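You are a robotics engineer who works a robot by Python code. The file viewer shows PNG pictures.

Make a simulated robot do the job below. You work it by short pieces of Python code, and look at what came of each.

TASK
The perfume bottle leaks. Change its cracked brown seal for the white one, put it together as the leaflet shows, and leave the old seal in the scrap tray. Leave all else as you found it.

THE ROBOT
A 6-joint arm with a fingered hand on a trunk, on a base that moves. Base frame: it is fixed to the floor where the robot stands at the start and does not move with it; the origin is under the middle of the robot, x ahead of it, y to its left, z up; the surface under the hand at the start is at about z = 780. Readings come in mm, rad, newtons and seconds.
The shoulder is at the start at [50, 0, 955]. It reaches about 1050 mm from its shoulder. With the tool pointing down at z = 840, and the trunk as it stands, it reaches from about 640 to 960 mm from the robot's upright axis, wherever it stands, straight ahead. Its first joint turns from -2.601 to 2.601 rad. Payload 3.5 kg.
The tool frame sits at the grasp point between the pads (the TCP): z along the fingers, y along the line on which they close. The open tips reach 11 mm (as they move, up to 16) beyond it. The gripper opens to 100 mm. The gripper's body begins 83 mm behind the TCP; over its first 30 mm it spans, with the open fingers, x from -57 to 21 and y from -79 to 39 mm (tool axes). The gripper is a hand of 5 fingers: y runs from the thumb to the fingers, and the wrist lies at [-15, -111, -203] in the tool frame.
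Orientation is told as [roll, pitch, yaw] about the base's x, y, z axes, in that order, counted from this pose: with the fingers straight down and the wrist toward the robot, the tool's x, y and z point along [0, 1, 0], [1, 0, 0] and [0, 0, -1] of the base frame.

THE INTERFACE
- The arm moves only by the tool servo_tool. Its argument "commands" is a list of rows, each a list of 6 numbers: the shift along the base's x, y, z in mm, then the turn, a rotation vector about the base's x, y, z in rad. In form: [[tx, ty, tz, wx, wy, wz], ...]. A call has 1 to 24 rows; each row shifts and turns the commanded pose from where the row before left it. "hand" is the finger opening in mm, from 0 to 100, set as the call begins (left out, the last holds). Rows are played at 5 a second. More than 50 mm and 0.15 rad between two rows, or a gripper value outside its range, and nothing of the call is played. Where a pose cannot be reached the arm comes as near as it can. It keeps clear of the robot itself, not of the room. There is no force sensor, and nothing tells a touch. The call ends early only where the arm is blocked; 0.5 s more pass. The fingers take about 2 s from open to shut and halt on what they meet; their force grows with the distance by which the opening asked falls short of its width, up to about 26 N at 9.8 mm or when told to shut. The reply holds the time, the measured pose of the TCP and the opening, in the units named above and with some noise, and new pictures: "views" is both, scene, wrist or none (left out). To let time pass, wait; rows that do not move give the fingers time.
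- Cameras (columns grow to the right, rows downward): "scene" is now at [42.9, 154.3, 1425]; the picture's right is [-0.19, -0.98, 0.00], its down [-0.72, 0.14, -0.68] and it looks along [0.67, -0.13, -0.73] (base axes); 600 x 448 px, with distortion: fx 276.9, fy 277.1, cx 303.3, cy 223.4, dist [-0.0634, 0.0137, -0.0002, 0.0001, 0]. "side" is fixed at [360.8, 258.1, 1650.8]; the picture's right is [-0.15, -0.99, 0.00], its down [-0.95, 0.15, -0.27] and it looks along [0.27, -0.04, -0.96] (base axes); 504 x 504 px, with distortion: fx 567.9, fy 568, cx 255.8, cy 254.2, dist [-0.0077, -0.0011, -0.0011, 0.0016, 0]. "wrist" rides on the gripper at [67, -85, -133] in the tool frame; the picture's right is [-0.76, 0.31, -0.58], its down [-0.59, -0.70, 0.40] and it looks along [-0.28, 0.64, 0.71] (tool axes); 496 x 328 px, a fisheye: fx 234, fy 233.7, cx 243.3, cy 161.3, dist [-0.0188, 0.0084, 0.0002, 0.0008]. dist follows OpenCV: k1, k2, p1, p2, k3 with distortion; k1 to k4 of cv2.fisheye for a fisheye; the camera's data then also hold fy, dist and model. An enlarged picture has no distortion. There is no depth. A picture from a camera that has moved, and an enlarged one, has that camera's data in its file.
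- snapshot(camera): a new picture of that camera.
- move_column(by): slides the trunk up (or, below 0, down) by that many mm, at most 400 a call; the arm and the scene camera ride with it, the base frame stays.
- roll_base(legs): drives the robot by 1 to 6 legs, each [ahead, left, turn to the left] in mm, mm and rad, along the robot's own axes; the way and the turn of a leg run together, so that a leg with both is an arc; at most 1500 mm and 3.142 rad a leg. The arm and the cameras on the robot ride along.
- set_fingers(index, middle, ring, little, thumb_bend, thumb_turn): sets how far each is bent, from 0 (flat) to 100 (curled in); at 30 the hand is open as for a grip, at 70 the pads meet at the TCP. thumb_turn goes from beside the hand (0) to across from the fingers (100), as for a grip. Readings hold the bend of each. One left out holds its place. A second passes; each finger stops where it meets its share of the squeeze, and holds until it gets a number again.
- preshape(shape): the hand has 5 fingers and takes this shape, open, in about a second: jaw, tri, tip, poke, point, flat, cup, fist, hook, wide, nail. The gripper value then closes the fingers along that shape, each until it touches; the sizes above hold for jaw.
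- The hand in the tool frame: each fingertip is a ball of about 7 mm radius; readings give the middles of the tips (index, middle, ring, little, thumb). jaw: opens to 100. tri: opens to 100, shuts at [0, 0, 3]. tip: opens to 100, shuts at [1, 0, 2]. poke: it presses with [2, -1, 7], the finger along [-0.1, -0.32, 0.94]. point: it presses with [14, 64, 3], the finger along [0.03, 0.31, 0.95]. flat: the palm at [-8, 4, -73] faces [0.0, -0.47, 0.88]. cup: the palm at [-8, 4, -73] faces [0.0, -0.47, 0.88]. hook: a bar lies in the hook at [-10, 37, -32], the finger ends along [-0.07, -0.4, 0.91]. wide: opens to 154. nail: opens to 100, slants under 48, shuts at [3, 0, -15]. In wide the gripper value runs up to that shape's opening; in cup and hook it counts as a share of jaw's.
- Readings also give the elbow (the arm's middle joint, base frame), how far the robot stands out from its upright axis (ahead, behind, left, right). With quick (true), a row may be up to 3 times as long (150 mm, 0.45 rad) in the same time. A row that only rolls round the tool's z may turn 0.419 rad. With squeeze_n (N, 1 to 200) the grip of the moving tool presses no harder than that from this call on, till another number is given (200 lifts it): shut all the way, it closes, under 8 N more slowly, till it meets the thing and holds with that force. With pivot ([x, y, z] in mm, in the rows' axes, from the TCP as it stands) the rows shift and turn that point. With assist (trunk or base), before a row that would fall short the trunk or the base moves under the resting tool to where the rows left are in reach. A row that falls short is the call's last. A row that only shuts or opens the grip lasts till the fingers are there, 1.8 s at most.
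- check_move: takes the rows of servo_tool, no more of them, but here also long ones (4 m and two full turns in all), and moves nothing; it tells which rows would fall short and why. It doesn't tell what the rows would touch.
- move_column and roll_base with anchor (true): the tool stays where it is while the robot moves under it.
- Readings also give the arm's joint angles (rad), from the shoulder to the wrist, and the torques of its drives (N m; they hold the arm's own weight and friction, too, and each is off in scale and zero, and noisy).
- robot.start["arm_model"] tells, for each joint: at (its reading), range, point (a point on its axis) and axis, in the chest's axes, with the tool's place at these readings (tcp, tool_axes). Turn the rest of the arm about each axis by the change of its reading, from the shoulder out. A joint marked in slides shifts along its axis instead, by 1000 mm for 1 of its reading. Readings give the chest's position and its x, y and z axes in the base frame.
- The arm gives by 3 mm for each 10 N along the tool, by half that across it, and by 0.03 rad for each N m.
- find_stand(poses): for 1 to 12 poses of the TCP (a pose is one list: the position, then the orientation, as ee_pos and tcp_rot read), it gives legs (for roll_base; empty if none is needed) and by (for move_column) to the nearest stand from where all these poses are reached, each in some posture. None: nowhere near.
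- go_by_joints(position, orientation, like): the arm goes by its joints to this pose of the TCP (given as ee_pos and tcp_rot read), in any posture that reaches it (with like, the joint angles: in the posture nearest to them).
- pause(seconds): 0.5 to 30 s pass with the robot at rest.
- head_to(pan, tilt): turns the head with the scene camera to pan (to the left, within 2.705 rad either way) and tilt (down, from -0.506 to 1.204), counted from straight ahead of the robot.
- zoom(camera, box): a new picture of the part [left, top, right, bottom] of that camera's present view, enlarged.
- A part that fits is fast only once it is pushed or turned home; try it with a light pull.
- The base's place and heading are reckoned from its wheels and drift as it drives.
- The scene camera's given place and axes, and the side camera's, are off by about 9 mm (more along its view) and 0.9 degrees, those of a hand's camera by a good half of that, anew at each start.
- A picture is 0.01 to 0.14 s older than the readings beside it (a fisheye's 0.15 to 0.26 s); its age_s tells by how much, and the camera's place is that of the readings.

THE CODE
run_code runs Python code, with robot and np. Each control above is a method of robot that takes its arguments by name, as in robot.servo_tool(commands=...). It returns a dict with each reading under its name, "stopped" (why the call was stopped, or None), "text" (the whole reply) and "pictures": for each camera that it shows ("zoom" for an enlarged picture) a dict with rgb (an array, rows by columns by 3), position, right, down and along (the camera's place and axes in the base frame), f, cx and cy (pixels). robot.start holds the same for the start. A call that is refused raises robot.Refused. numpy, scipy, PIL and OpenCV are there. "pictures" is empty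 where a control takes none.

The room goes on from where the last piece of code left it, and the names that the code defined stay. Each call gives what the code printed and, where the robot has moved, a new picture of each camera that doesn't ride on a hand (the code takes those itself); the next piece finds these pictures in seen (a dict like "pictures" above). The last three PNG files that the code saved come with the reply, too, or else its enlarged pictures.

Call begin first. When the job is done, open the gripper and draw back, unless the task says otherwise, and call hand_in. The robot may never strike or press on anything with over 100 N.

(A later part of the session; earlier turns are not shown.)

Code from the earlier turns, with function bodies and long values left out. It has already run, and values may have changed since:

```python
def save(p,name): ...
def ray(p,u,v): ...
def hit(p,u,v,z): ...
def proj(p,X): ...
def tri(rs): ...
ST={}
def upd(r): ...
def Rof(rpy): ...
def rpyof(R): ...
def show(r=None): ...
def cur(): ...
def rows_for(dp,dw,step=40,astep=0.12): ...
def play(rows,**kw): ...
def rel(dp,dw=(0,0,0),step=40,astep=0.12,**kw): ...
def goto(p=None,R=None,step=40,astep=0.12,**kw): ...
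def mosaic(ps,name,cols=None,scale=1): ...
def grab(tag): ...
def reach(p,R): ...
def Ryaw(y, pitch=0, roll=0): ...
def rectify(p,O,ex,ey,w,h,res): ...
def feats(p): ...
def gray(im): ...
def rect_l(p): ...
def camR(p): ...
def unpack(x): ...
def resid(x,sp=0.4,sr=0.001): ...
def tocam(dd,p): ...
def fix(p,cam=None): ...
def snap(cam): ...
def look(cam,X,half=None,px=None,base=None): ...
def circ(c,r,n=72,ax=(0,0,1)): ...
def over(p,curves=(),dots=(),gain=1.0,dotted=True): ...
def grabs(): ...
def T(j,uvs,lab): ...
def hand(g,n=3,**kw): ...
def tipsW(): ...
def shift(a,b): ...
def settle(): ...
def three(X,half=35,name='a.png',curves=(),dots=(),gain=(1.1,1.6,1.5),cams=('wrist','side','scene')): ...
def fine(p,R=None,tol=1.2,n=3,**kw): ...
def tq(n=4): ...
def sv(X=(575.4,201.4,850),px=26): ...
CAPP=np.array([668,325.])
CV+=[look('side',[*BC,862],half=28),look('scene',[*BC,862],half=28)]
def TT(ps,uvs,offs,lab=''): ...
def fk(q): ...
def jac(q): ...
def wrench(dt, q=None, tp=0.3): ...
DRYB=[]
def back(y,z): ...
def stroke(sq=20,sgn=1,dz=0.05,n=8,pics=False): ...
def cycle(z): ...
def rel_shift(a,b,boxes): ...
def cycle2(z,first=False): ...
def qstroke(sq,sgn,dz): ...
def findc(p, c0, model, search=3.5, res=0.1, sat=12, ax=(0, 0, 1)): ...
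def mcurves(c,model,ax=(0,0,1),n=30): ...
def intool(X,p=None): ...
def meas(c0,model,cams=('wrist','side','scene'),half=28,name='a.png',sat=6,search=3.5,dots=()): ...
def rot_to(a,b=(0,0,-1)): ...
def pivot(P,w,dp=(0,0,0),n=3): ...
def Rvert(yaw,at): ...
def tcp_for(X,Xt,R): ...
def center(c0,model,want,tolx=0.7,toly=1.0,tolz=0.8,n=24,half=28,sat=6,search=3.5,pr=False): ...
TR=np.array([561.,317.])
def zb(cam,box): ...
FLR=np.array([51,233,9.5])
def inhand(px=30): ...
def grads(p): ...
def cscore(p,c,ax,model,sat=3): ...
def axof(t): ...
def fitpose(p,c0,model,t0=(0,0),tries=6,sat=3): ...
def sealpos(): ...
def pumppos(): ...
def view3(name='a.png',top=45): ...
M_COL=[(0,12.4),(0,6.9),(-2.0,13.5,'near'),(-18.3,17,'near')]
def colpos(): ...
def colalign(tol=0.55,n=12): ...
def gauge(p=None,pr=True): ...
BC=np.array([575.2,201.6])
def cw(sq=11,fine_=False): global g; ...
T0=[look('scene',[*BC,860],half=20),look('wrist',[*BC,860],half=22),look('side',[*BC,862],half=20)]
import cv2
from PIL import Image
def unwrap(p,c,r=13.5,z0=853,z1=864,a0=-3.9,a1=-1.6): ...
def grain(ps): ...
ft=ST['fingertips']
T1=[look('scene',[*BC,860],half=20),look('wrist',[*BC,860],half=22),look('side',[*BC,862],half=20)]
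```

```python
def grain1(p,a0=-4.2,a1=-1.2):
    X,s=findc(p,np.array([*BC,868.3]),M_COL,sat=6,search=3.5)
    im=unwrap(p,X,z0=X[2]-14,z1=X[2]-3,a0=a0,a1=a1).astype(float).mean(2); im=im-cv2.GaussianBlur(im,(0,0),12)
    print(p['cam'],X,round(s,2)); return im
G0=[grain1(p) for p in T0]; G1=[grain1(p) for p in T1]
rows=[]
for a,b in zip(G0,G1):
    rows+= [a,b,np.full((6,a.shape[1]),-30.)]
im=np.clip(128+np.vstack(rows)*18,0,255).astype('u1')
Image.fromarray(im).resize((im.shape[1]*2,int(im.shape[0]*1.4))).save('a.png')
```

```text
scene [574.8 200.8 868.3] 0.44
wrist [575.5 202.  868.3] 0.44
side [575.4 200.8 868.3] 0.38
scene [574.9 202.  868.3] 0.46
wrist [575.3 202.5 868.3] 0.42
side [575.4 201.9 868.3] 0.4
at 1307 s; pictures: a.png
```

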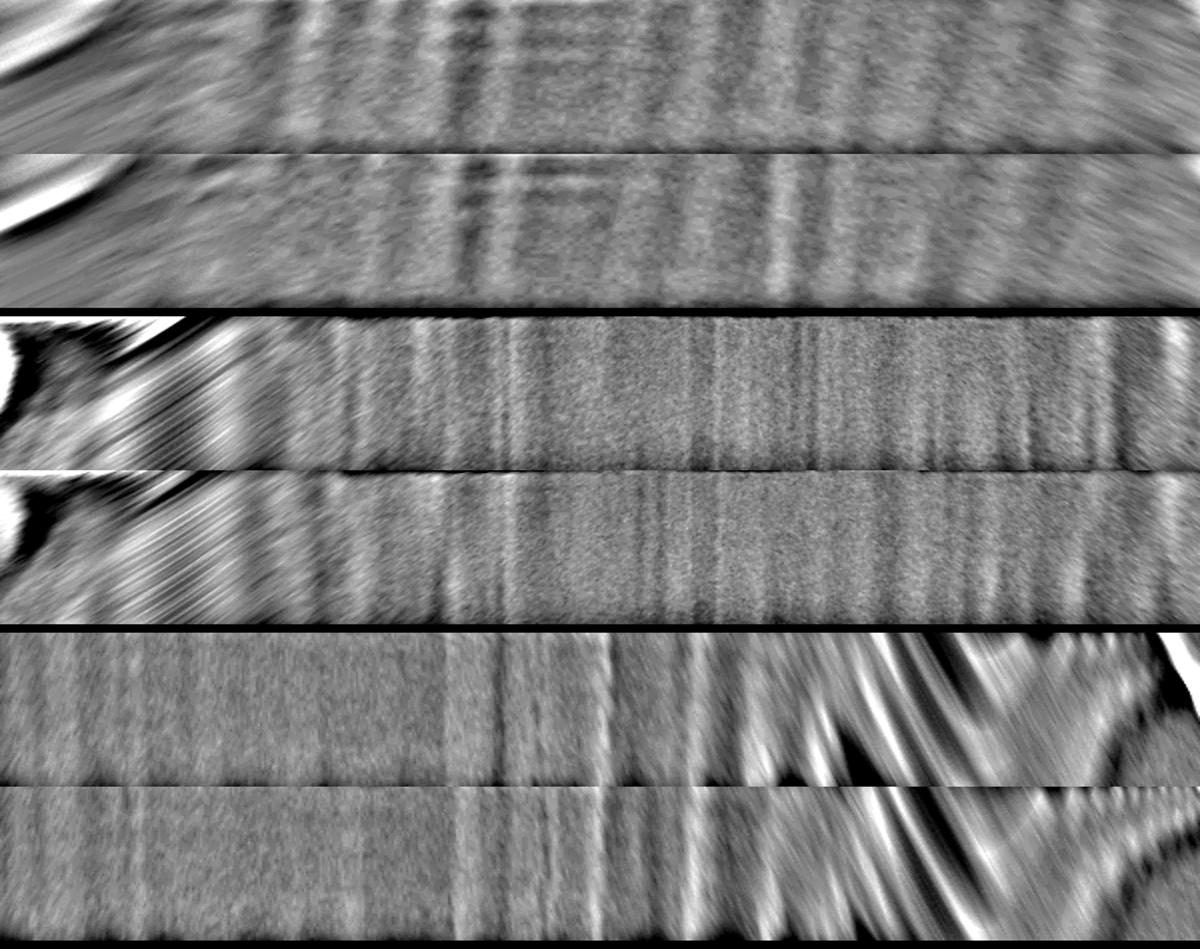

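```python
print([(i,p['cam'],p.get('fixed'),np.round(p['tcp'][0],1), round(float(p['f']))) for i,p in enumerate(CV)])
rows=[]
for i,p in enumerate(CV):
    q=p if p.get('fixed') else fix(p)
    try:
        a=grain1(q); rows+=[a]
        ref={'scene':G1[0],'wrist':G1[1],'side':G1[2]}[q['cam']]
        rows+=[ref,np.full((8,a.shape[1]),-30.)]
    except Exception as e: print(i,e)
im=np.clip(128+np.vstack(rows)*18,0,255).astype('u1')
Image.fromarray(im).resize((im.shape[1]*2,int(im.shape[0]*1.0))).save('a.png')
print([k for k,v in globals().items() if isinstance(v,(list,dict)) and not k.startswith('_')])
```

```text
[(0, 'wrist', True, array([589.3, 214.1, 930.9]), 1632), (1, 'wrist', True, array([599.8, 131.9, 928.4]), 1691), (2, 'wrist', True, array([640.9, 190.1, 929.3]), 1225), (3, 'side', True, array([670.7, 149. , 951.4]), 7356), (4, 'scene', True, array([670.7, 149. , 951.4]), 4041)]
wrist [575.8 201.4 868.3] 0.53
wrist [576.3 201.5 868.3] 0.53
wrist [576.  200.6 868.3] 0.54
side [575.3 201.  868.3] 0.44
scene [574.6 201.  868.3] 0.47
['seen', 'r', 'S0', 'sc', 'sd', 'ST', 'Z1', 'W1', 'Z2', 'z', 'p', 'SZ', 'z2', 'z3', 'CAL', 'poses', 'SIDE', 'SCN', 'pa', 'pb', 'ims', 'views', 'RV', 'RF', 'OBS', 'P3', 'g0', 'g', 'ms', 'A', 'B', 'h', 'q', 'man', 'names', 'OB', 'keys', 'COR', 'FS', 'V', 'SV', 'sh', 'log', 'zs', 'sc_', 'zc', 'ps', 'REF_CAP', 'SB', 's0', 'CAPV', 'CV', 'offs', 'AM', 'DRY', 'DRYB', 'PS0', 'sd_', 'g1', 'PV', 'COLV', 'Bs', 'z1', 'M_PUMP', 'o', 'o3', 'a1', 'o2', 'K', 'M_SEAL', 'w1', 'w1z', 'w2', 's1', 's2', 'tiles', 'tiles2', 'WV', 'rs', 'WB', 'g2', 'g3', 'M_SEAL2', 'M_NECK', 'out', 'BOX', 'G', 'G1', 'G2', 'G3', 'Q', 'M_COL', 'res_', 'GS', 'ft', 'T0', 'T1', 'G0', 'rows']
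at 1307 s; pictures: a.png
```

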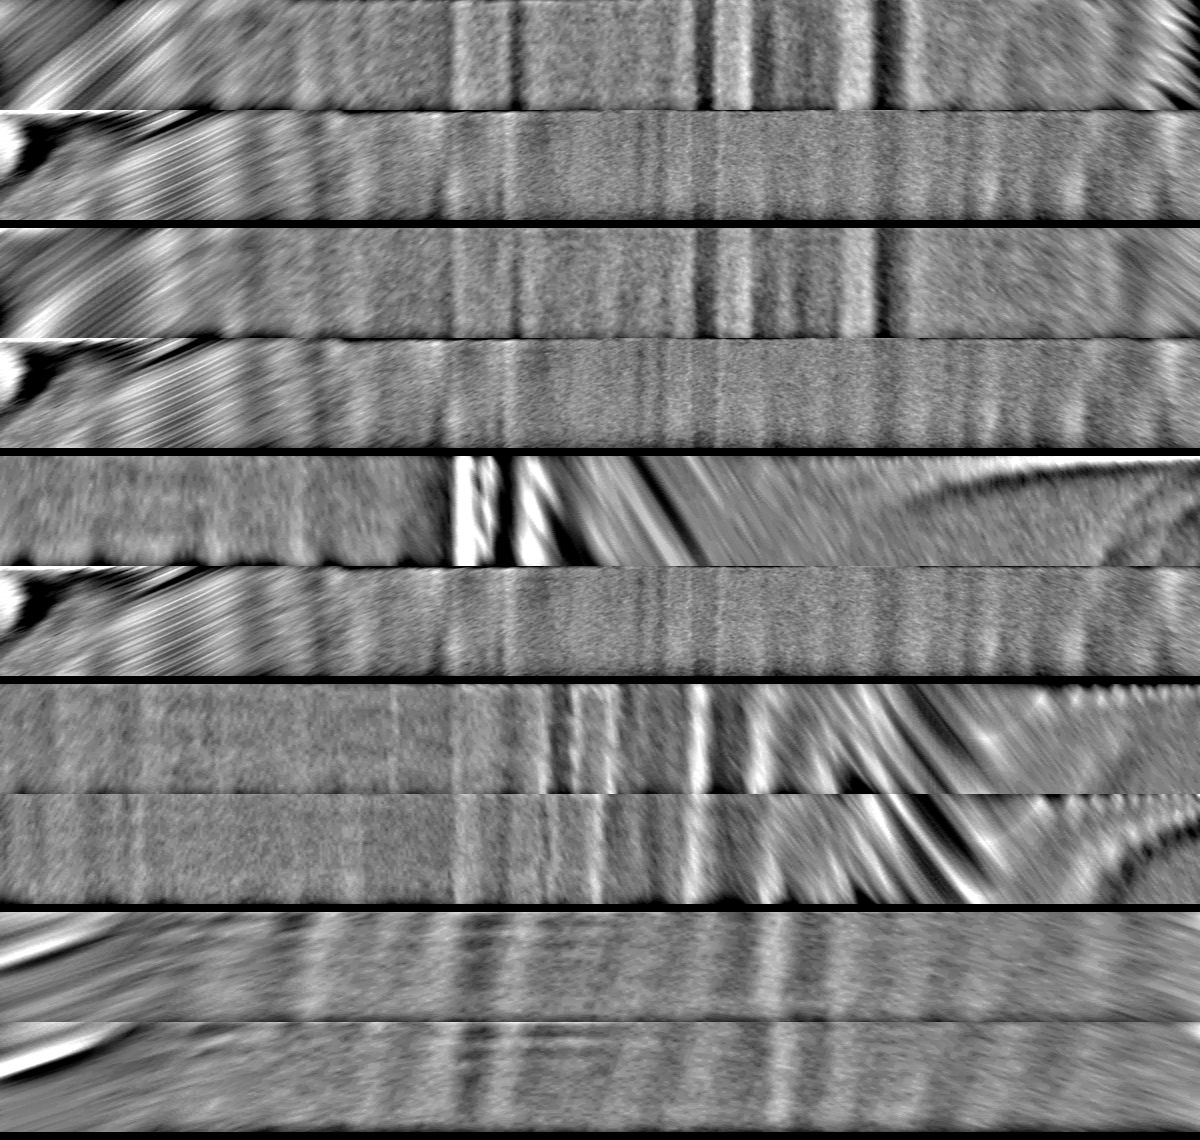

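```python
print(CAPP,TR,FLR)
hand(56,3)
goto([*BC,935],Ryaw(1.3)); settle(); show()
ps=three([*BC,840],half=60,name='a.png')
ps2=three([667.5,325,800],half=40,name='b.png')
```

```text
[668. 325.] [561. 317.] [ 51.  233.    9.5]
t 1309.9 pos [574.4, 205.4, 935.2] rot [0.006, -0.001, 1.306] gap 56.4 stopped None
  q [-0.049, 1.915, 0.0, 0.063, 0.367, -1.375, -0.585] tq [0.63, 20.82, 0.77, 8.86, 0.71, 0.86, 0.11] trunk [-450.0, 260.0]
at 1310 s; pictures: scene, side, a.png, b.png
```

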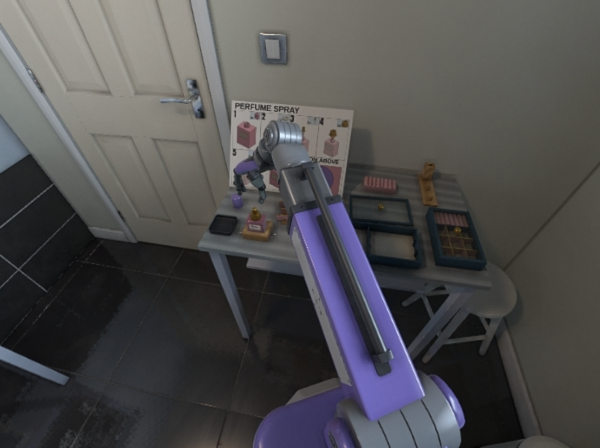

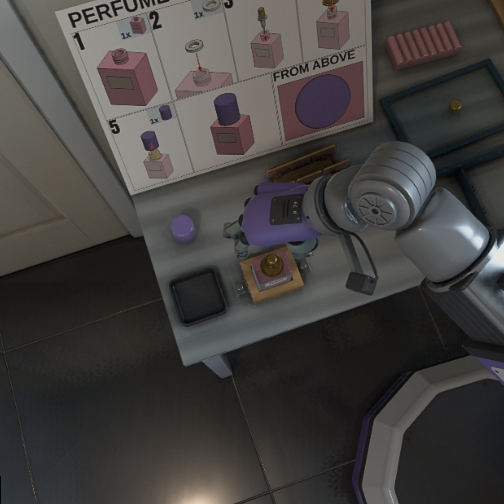

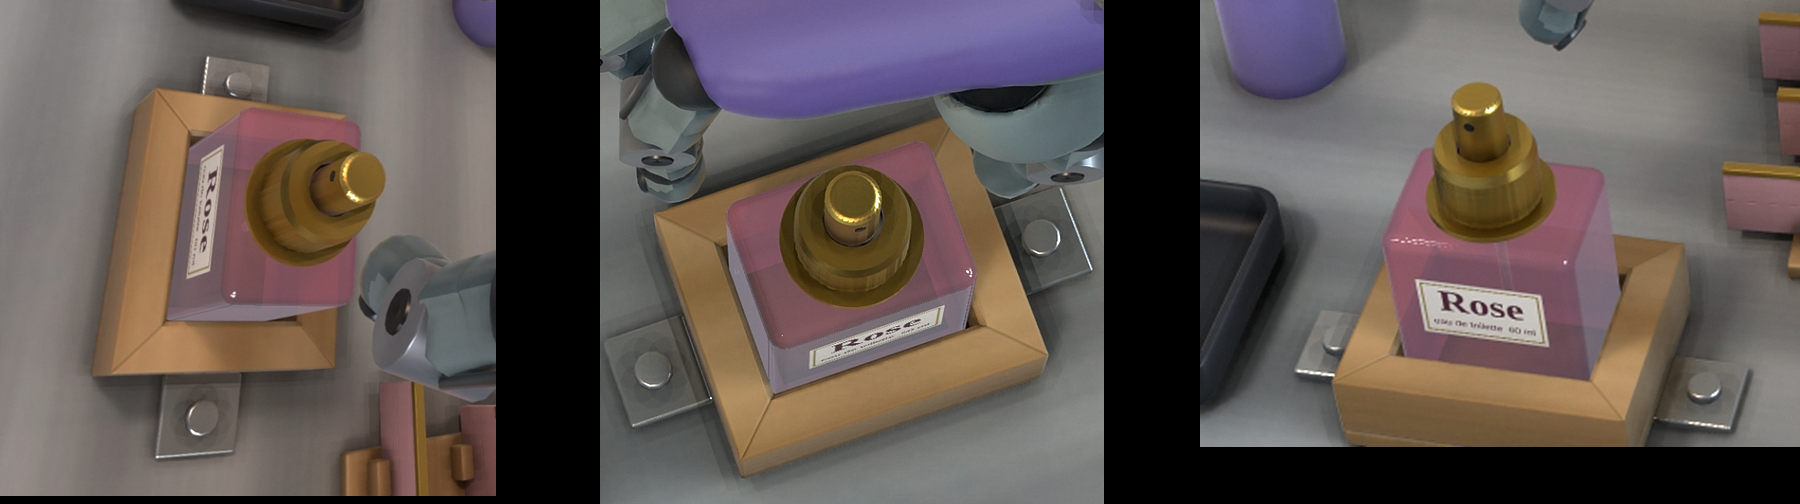

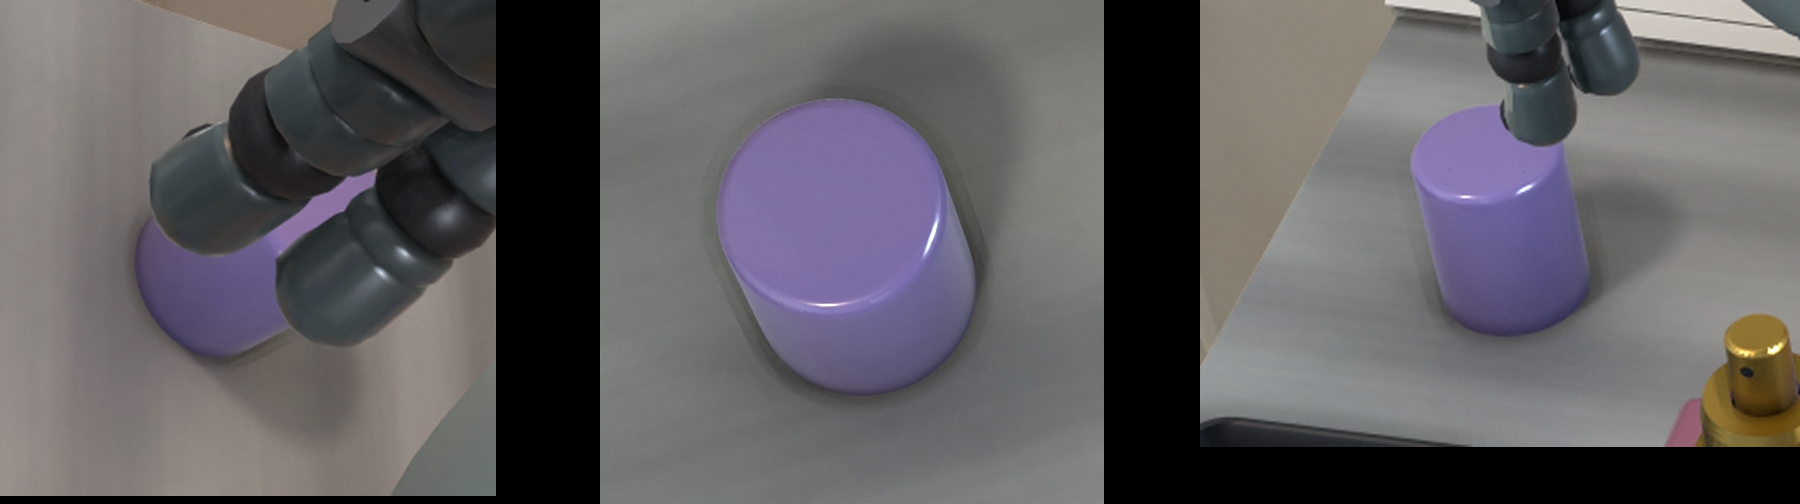

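```python
o=meas(np.array([*BC,868.3]),M_COL,name='a.png')
COLXY=np.mean(o,0); print(COLXY)
M_CAP=[(-1.5,16.8,'far'),(-41.6,17,'near')]
goto([667.5,325,935],Ryaw(1.2)); goto([667.5,325,860],Ryaw(1.2)); settle(); show()
o=meas(np.array([667.5,325,821.8]),M_CAP,half=36,name='b.png')
```

```text
wrist [577.5 202.8 868.3] 0.53 tool [-4.074 -1.765 66.875]
side [575.5 201.9 868.3] 0.47 tool [-2.379 -3.157 66.884]
scene [575.  202.  868.3] 0.51 tool [-1.87  -3.191 66.887]
[576.    202.233 868.3  ]
t 1313.1 pos [669.3, 326.2, 860.7] rot [-0.003, -0.006, 1.196] gap 56.4 stopped None
  q [-0.117, 1.737, 0.0, 0.183, 0.284, -1.147, -0.478] tq [0.68, 26.71, 0.83, 4.1, 0.59, 0.95, 0.12] trunk [-450.0, 260.0]
wrist [667.3 325.9 821.8] 0.4 tool [ 1.868 -1.245 38.888]
side [668.2 325.9 821.8] 0.34 tool [ 1.03  -0.915 38.892]
scene [669.2 326.8 821.8] 0.43 tool [ 0.429  0.288 38.901]
at 1313 s; pictures: scene, side, a.png, b.png
```

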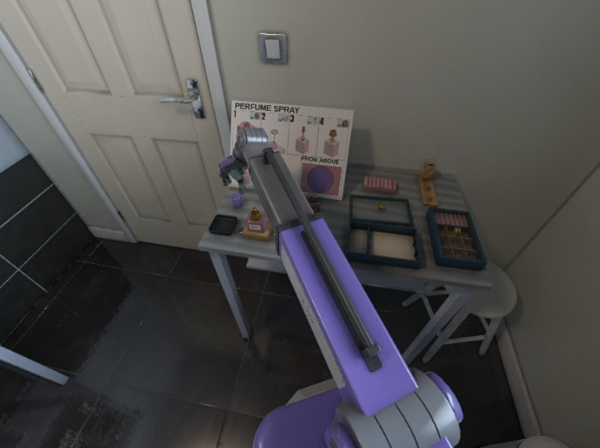

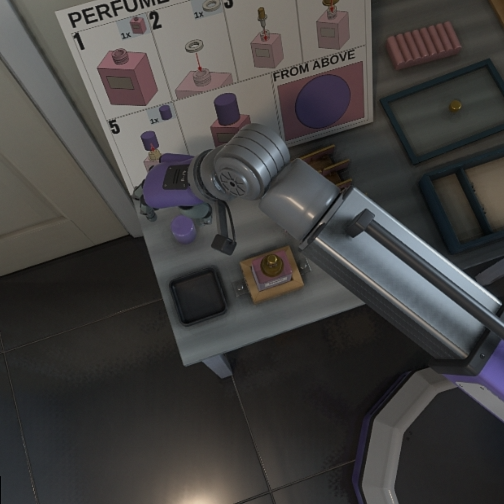

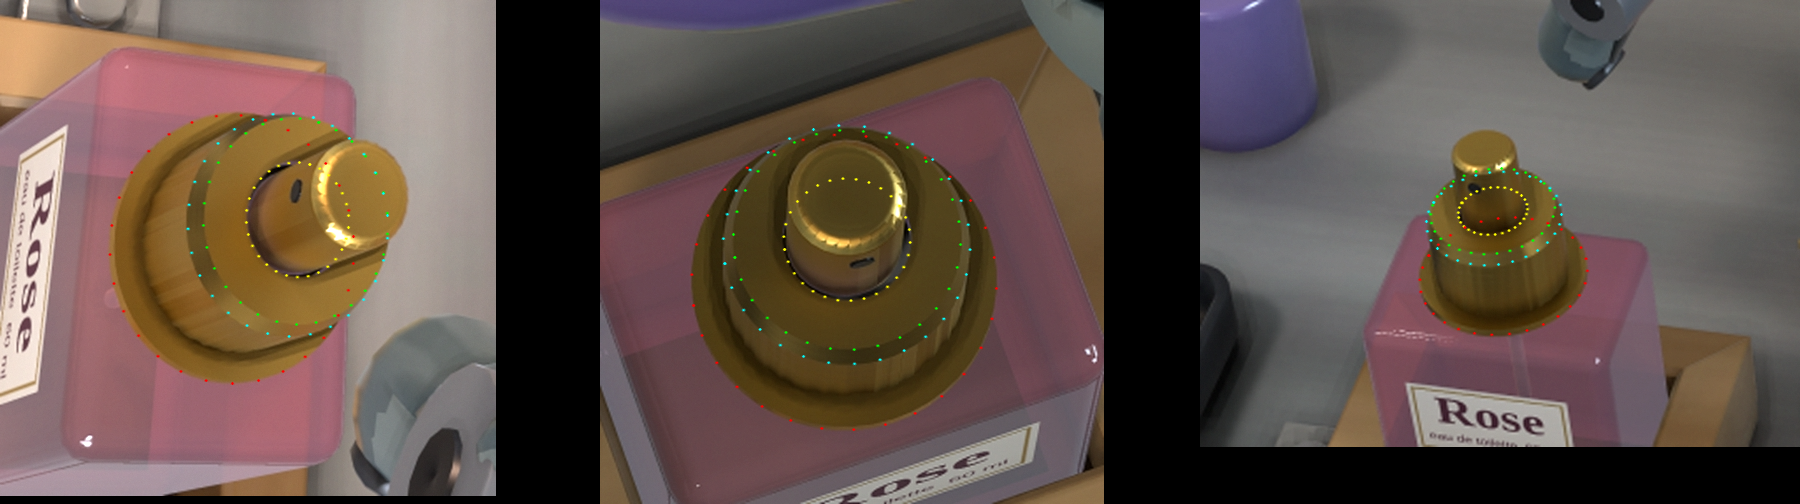

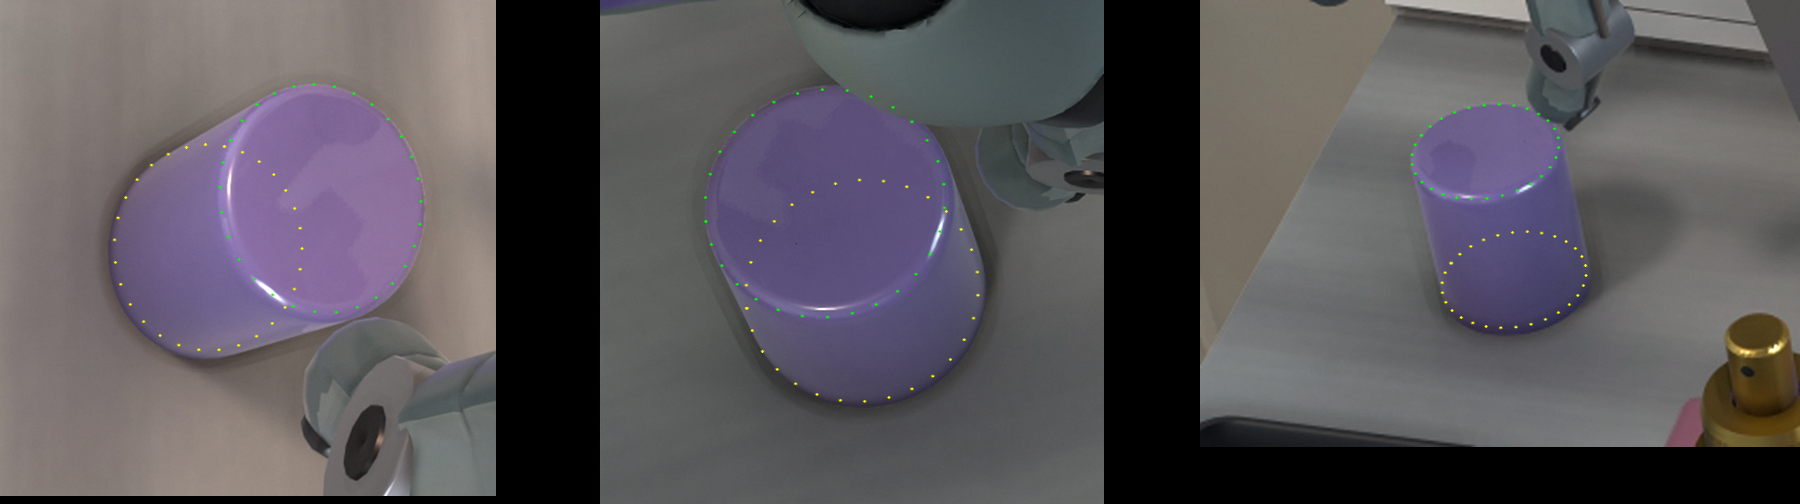

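```python
M_CAP=[(-1.5,16.8,'far'),(-41.5,17.4,'near')]
CP=np.array([668.0,326.0,821.8])
goto([668,326,835],Ryaw(1.2)); settle()
goto([668,326,810],Ryaw(1.2),step=10); settle()
ok=center(CP,M_CAP,np.array([0,0,-12.5]),tolx=0.6,toly=1.0,tolz=1.5,half=36,n=12)
ps=three([668,326,805],half=40,curves=mcurves(CP,M_CAP))
print(ok,ST['fingertips'])
```

```text
2 [668.4, 325.1, 808.8] [668.4 326.1 821.8] 0.42 err [ 0.325  0.957 -0.499]
True [[9.3, 35.1, 3.4], [-8.7, 34.8, 4.6], [-23.6, -16.1, -41.0], [-32.9, -15.2, -49.4], [0.3, -35.9, 3.2]]
at 1319 s; pictures: scene, side, a.png
```

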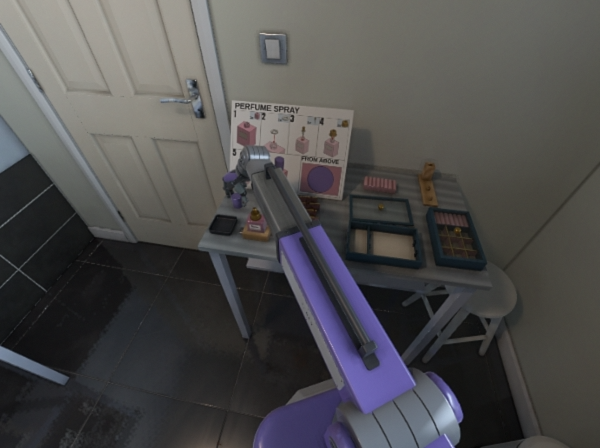

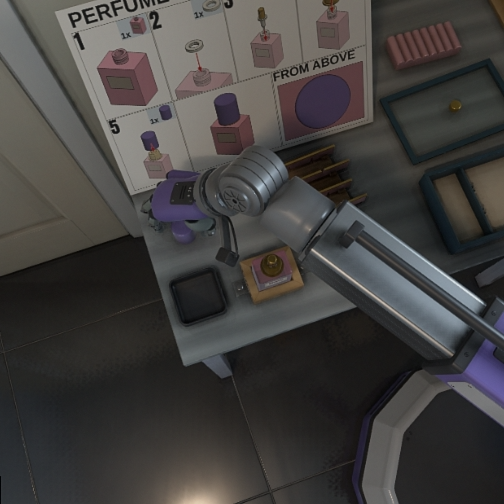

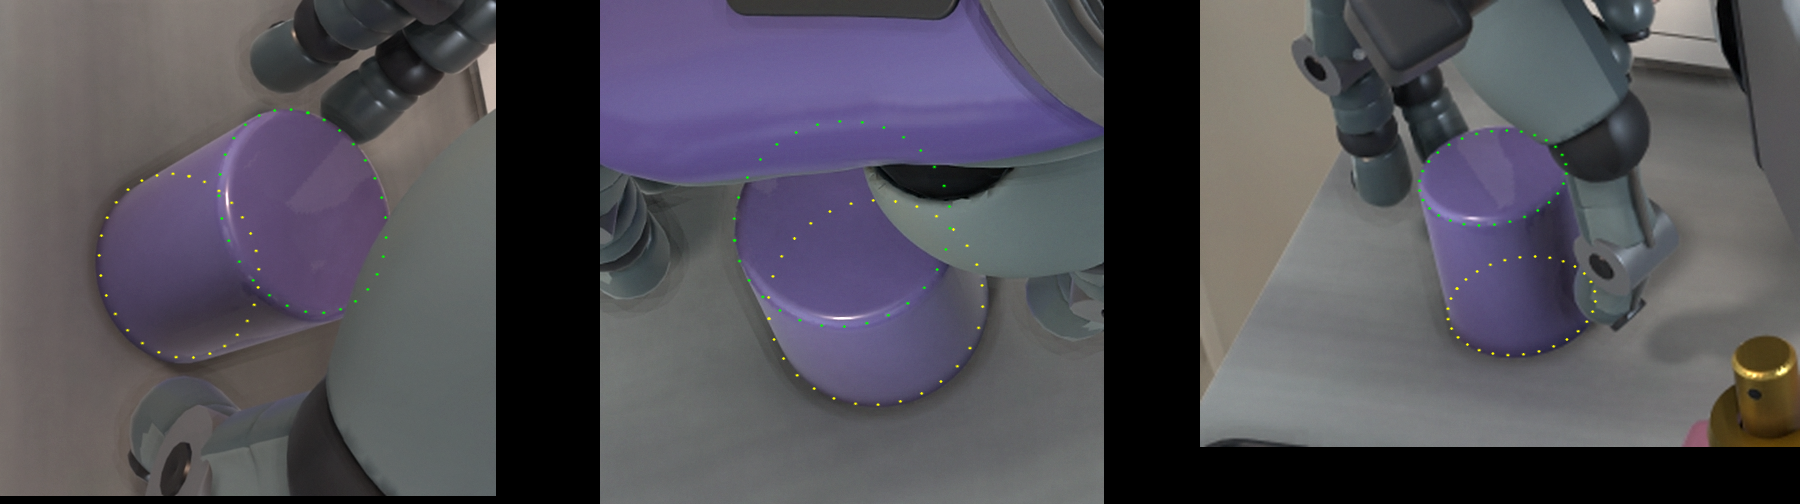

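```python
hand(0,10,squeeze_n=12); print(ST['fingertips'],ST['finger_gap'])
o=meas(CP,M_CAP,half=36,name='b.png')
rel([0,0,12],step=4); rel([0,0,30],step=10); settle(); show()
p,R=cur(); c=p+R@np.array([0,0,-13.0])
ps=[look(cn,c+[0,0,-20],half=36) for cn in ('wrist','side','scene')]
ims=[]
for q in ps:
    X,ax,s=fitpose(q,c,M_CAP); print(q['cam'],X,ax,round(s,2),'tool',intool(X),R.T@ax); ims.append(over(q,mcurves(X,M_CAP,ax),gain=1.3))
mosaic(ims,'a.png')
```

```text
[[8.6, 16.9, 3.9], [-9.3, 16.5, 4.3], [-23.1, -18.9, -55.5], [-32.0, -17.6, -62.8], [-0.6, -25.7, 3.0]] 23.9
wrist [667.6 324.3 821.8] 0.42 tool [  0.415  -1.011 -12.803]
side [667.8 323.9 821.8] 0.28 tool [  0.083  -1.311 -12.803]
scene [666.7 323.6 821.8] 0.39 tool [  0.998  -1.991 -12.807]
t 1325.7 pos [667.0, 324.6, 850.7] rot [-0.003, -0.002, 1.198] gap 23.8 stopped None
  q [-0.115, 1.723, 0.0, 0.18, 0.284, -1.136, -0.483] tq [0.6, 26.81, 0.75, 3.34, 0.58, 0.96, 0.13] trunk [-450.0, 260.0]
wrist [670.786 325.784 863.7  ] [0.103 0.084 0.991] 0.32 tool [ -3.133   2.508 -12.986] [-0.068  0.118 -0.991]
side [664.314 322.881 863.7  ] [-0.068 -0.003  0.998] 0.24 tool [  1.837  -2.554 -13.011] [ 0.059 -0.026 -0.998]
scene [665.672 323.567 863.7  ] [-0.034  0.009  0.999] 0.33 tool [  0.822  -1.42  -13.005] [ 0.032 -0.002 -0.999]
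at 1326 s; pictures: scene, side, b.png, a.png
```

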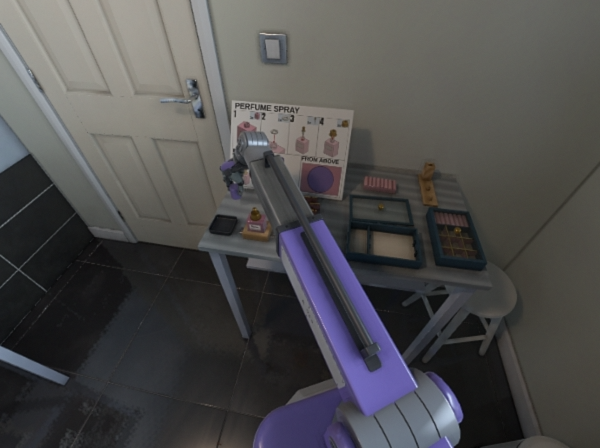

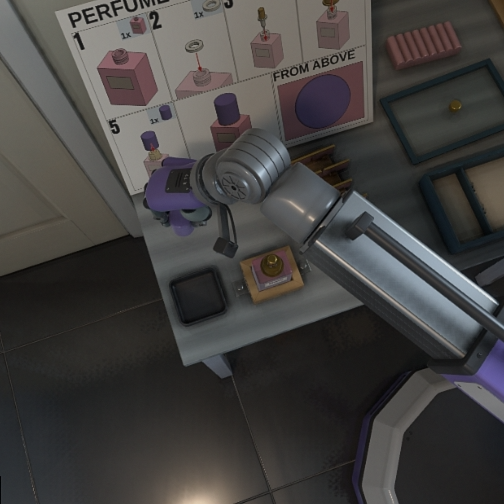

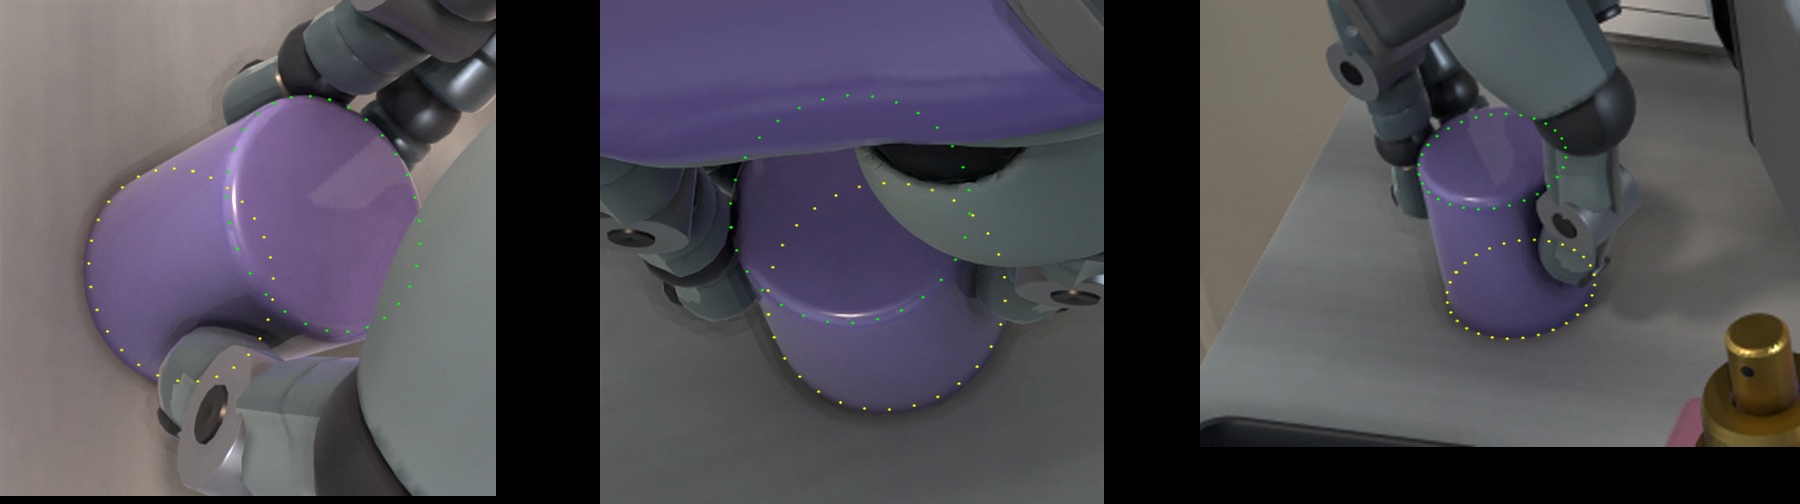

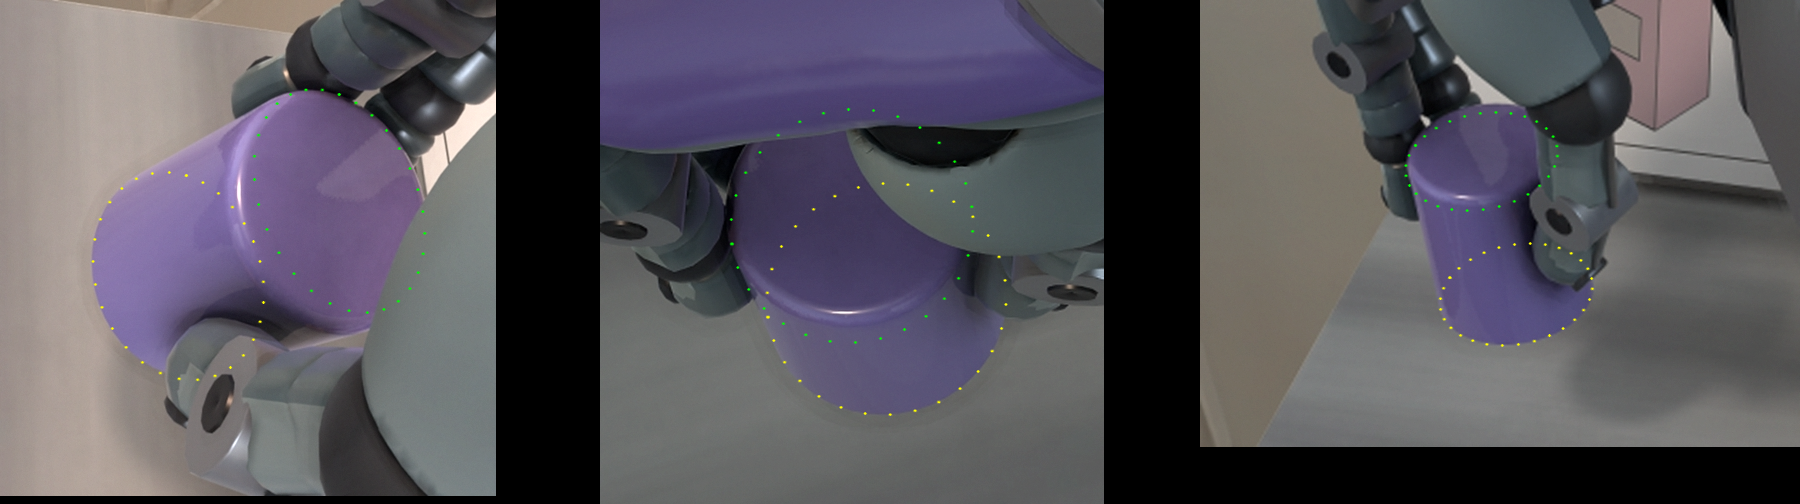

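```python
goto([667,325,932],Ryaw(1.2),step=25)
RB=Ryaw(1.3)
goto([575.3,202.5,930],RB,step=25); settle(); goto([575.3,203,922],RB,step=8); settle(); show()
M_RIM=[(0,17.4,'near')]
RIMT=np.array([0.4,-1.0,28.7])
def both(name='a.png',cams=('wrist','side','scene'),mcol=None):
    p,R=cur(); rim=p+R@RIMT; ims=[]; out=[]
    mcol=mcol or [(-2.0,13.5,'near'),(-18.3,17,'near')]
    for cn in cams:
        q=look(cn,[575.3,202,(rim[2]+850)/2+3],half=max(28,(rim[2]-850)/2+18))
        X,s=findc(q,rim,M_RIM,sat=6,search=2.5); Y,s2=findc(q,[575.3,202,868.3],mcol,sat=6,search=2.5)
        print(cn,'rim',X,round(s,2),'collar',Y,round(s2,2),'rim-collar',(X-Y)[:2],'rim in tool',intool(X)); out.append((X-Y)[:2])
        ims.append(over(q,mcurves(X,M_RIM)+mcurves(Y,mcol),gain=1.3))
    mosaic(ims,name); return np.array(out)
both()
```

```text
t 1330.6 pos [575.1, 202.3, 919.5] rot [-0.004, 0.005, 1.304] gap 24.4 stopped None
  q [-0.051, 1.892, 0.0, 0.058, 0.354, -1.354, -0.593] tq [0.64, 21.39, 0.75, 8.16, 0.71, 0.88, 0.11] trunk [-450.0, 260.0]
wrist rim [573.923 199.872 890.804] 0.66 collar [574.4 201.1 868.3] 0.61 rim-collar [-0.477 -1.228] rim in tool [ 0.61  -2.509 28.707]
side rim [574.823 200.272 890.804] 0.8 collar [575.4 201.9 868.3] 0.53 rim-collar [-0.577 -1.628] rim in tool [-0.153 -1.886 28.707]
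scene rim [574.423 200.572 890.804] 0.78 collar [574.5 201.7 868.3] 0.68 rim-collar [-0.077 -1.128] rim in tool [ 0.312 -1.702 28.704]
at 1331 s; pictures: scene, side, a.png
```

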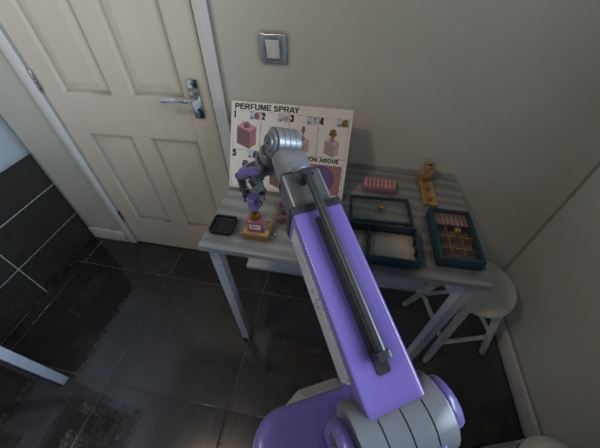

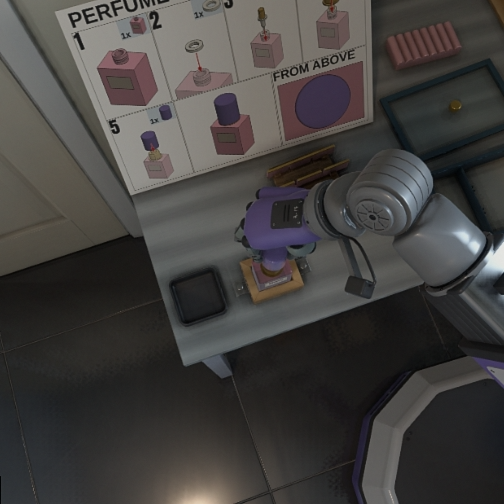

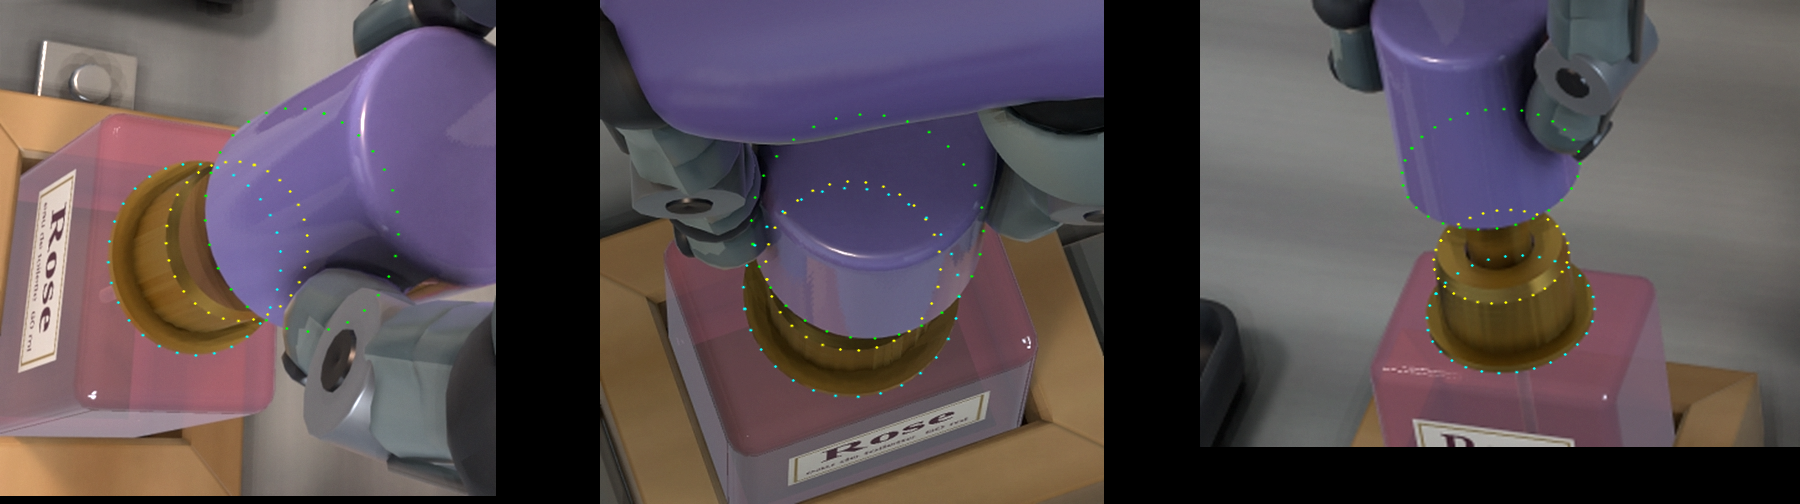

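```python
RIMT=np.array([0.3,-1.9,28.7])
rel([0.4,1.3,-9],step=3); settle(); rel([0,0,-9],step=3); settle(); show()
MF=[(-18.3,17,'near')]
e=both(mcol=MF); print(e.mean(0))
```

```text
t 1333.5 pos [575.3, 204.8, 901.5] rot [-0.004, 0.005, 1.304] gap 24.2 stopped None
  q [-0.054, 1.857, 0.0, 0.054, 0.356, -1.321, -0.602] tq [0.6, 21.08, 0.79, 7.37, 0.7, 0.86, 0.12] trunk [-450.0, 260.0]
wrist rim [574.283 202.478 872.809] 0.68 collar [575.4 202.  868.3] 0.73 rim-collar [-1.117  0.478] rim in tool [ 0.484 -2.365 28.702]
side rim [574.283 202.278 872.809] 0.76 collar [575.4 201.9 868.3] 0.57 rim-collar [-1.117  0.378] rim in tool [ 0.431 -2.558 28.703]
scene rim [573.783 202.378 872.809] 0.72 collar [574.6 201.9 868.3] 0.8 rim-collar [-0.817  0.478] rim in tool [ 0.94  -2.593 28.701]
[-1.017  0.444]
at 1334 s; pictures: scene, side, a.png
```

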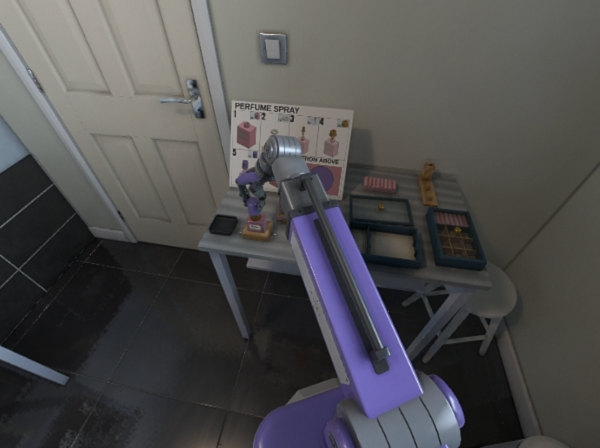

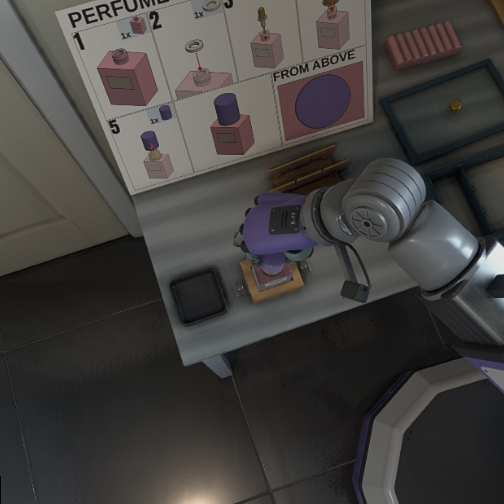

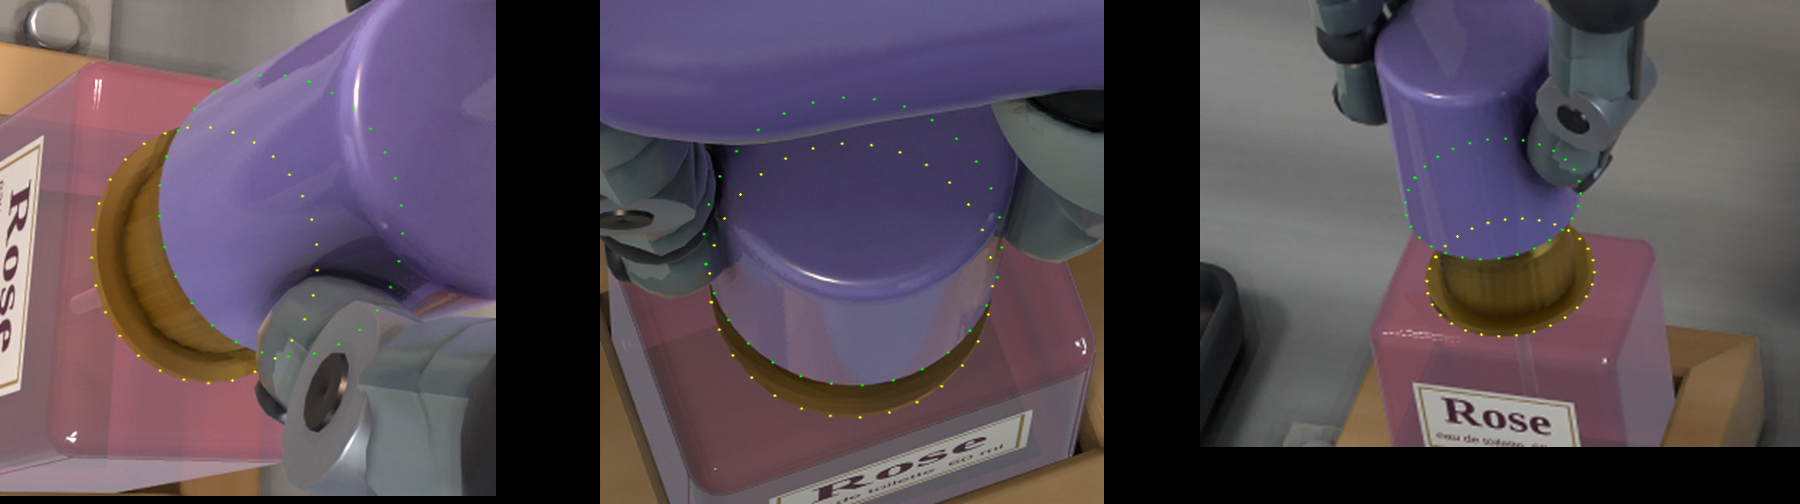

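```python
RIMT=np.array([0.5,-2.3,28.7])
rel([0.8,-0.3,-2],step=2); t0=tq(3); e=both(mcol=MF); print(e.mean(0))
d=-e.mean(0)*0.7
for i in range(6):
    rel([d[0],d[1],-2],step=2); d=np.zeros(2); t=tq(1); w=wrench(t-t0); print(ST['ee_pos'],w[:3],ST['finger_gap'])
    if w[2]<-4: break
e=both(mcol=MF,name='b.png')
```

```text
wrist rim [576.084 201.245 870.81 ] 0.68 collar [575.7 201.2 868.3] 0.72 rim-collar [0.384 0.045] rim in tool [ 1.447 -3.388 28.702]
side rim [575.784 201.945 870.81 ] 0.76 collar [575.5 201.9 868.3] 0.61 rim-collar [0.284 0.045] rim in tool [ 1.921 -2.792 28.697]
scene rim [575.284 202.045 870.81 ] 0.73 collar [574.5 201.7 868.3] 0.8 rim-collar [0.784 0.345] rim in tool [ 2.429 -2.827 28.695]
[0.484 0.145]
[575.8, 203.8, 897.4] [ 0.267  0.339 -0.289] 24.7
[575.7, 204.8, 895.7] [-0.115 -0.198  0.317] 24.5
[576.0, 204.9, 892.4] [-0.279 -0.165  0.261] 24.8
[575.6, 205.0, 891.6] [-0.259 -0.269  0.082] 24.7
[576.0, 203.1, 890.5] [-0.25  -0.178  0.073] 24.5
[576.3, 202.5, 887.4] [-0.462 -0.744 -0.437] 24.5
wrist rim [575.384 200.945 858.71 ] 0.72 collar [576.  201.7 868.3] 0.74 rim-collar [-0.616 -0.755] rim in tool [ 0.588 -1.598 28.696]
side rim [575.284 201.345 858.71 ] 0.76 collar [575.8 201.8 868.3] 0.67 rim-collar [-0.516 -0.455] rim in tool [ 0.79  -1.239 28.694]
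scene rim [574.984 201.745 858.71 ] 0.79 collar [574.6 201.7 868.3] 0.83 rim-collar [0.384 0.045] rim in tool [ 1.185 -0.932 28.69 ]
at 1343 s; pictures: scene, side, a.png, b.png
```

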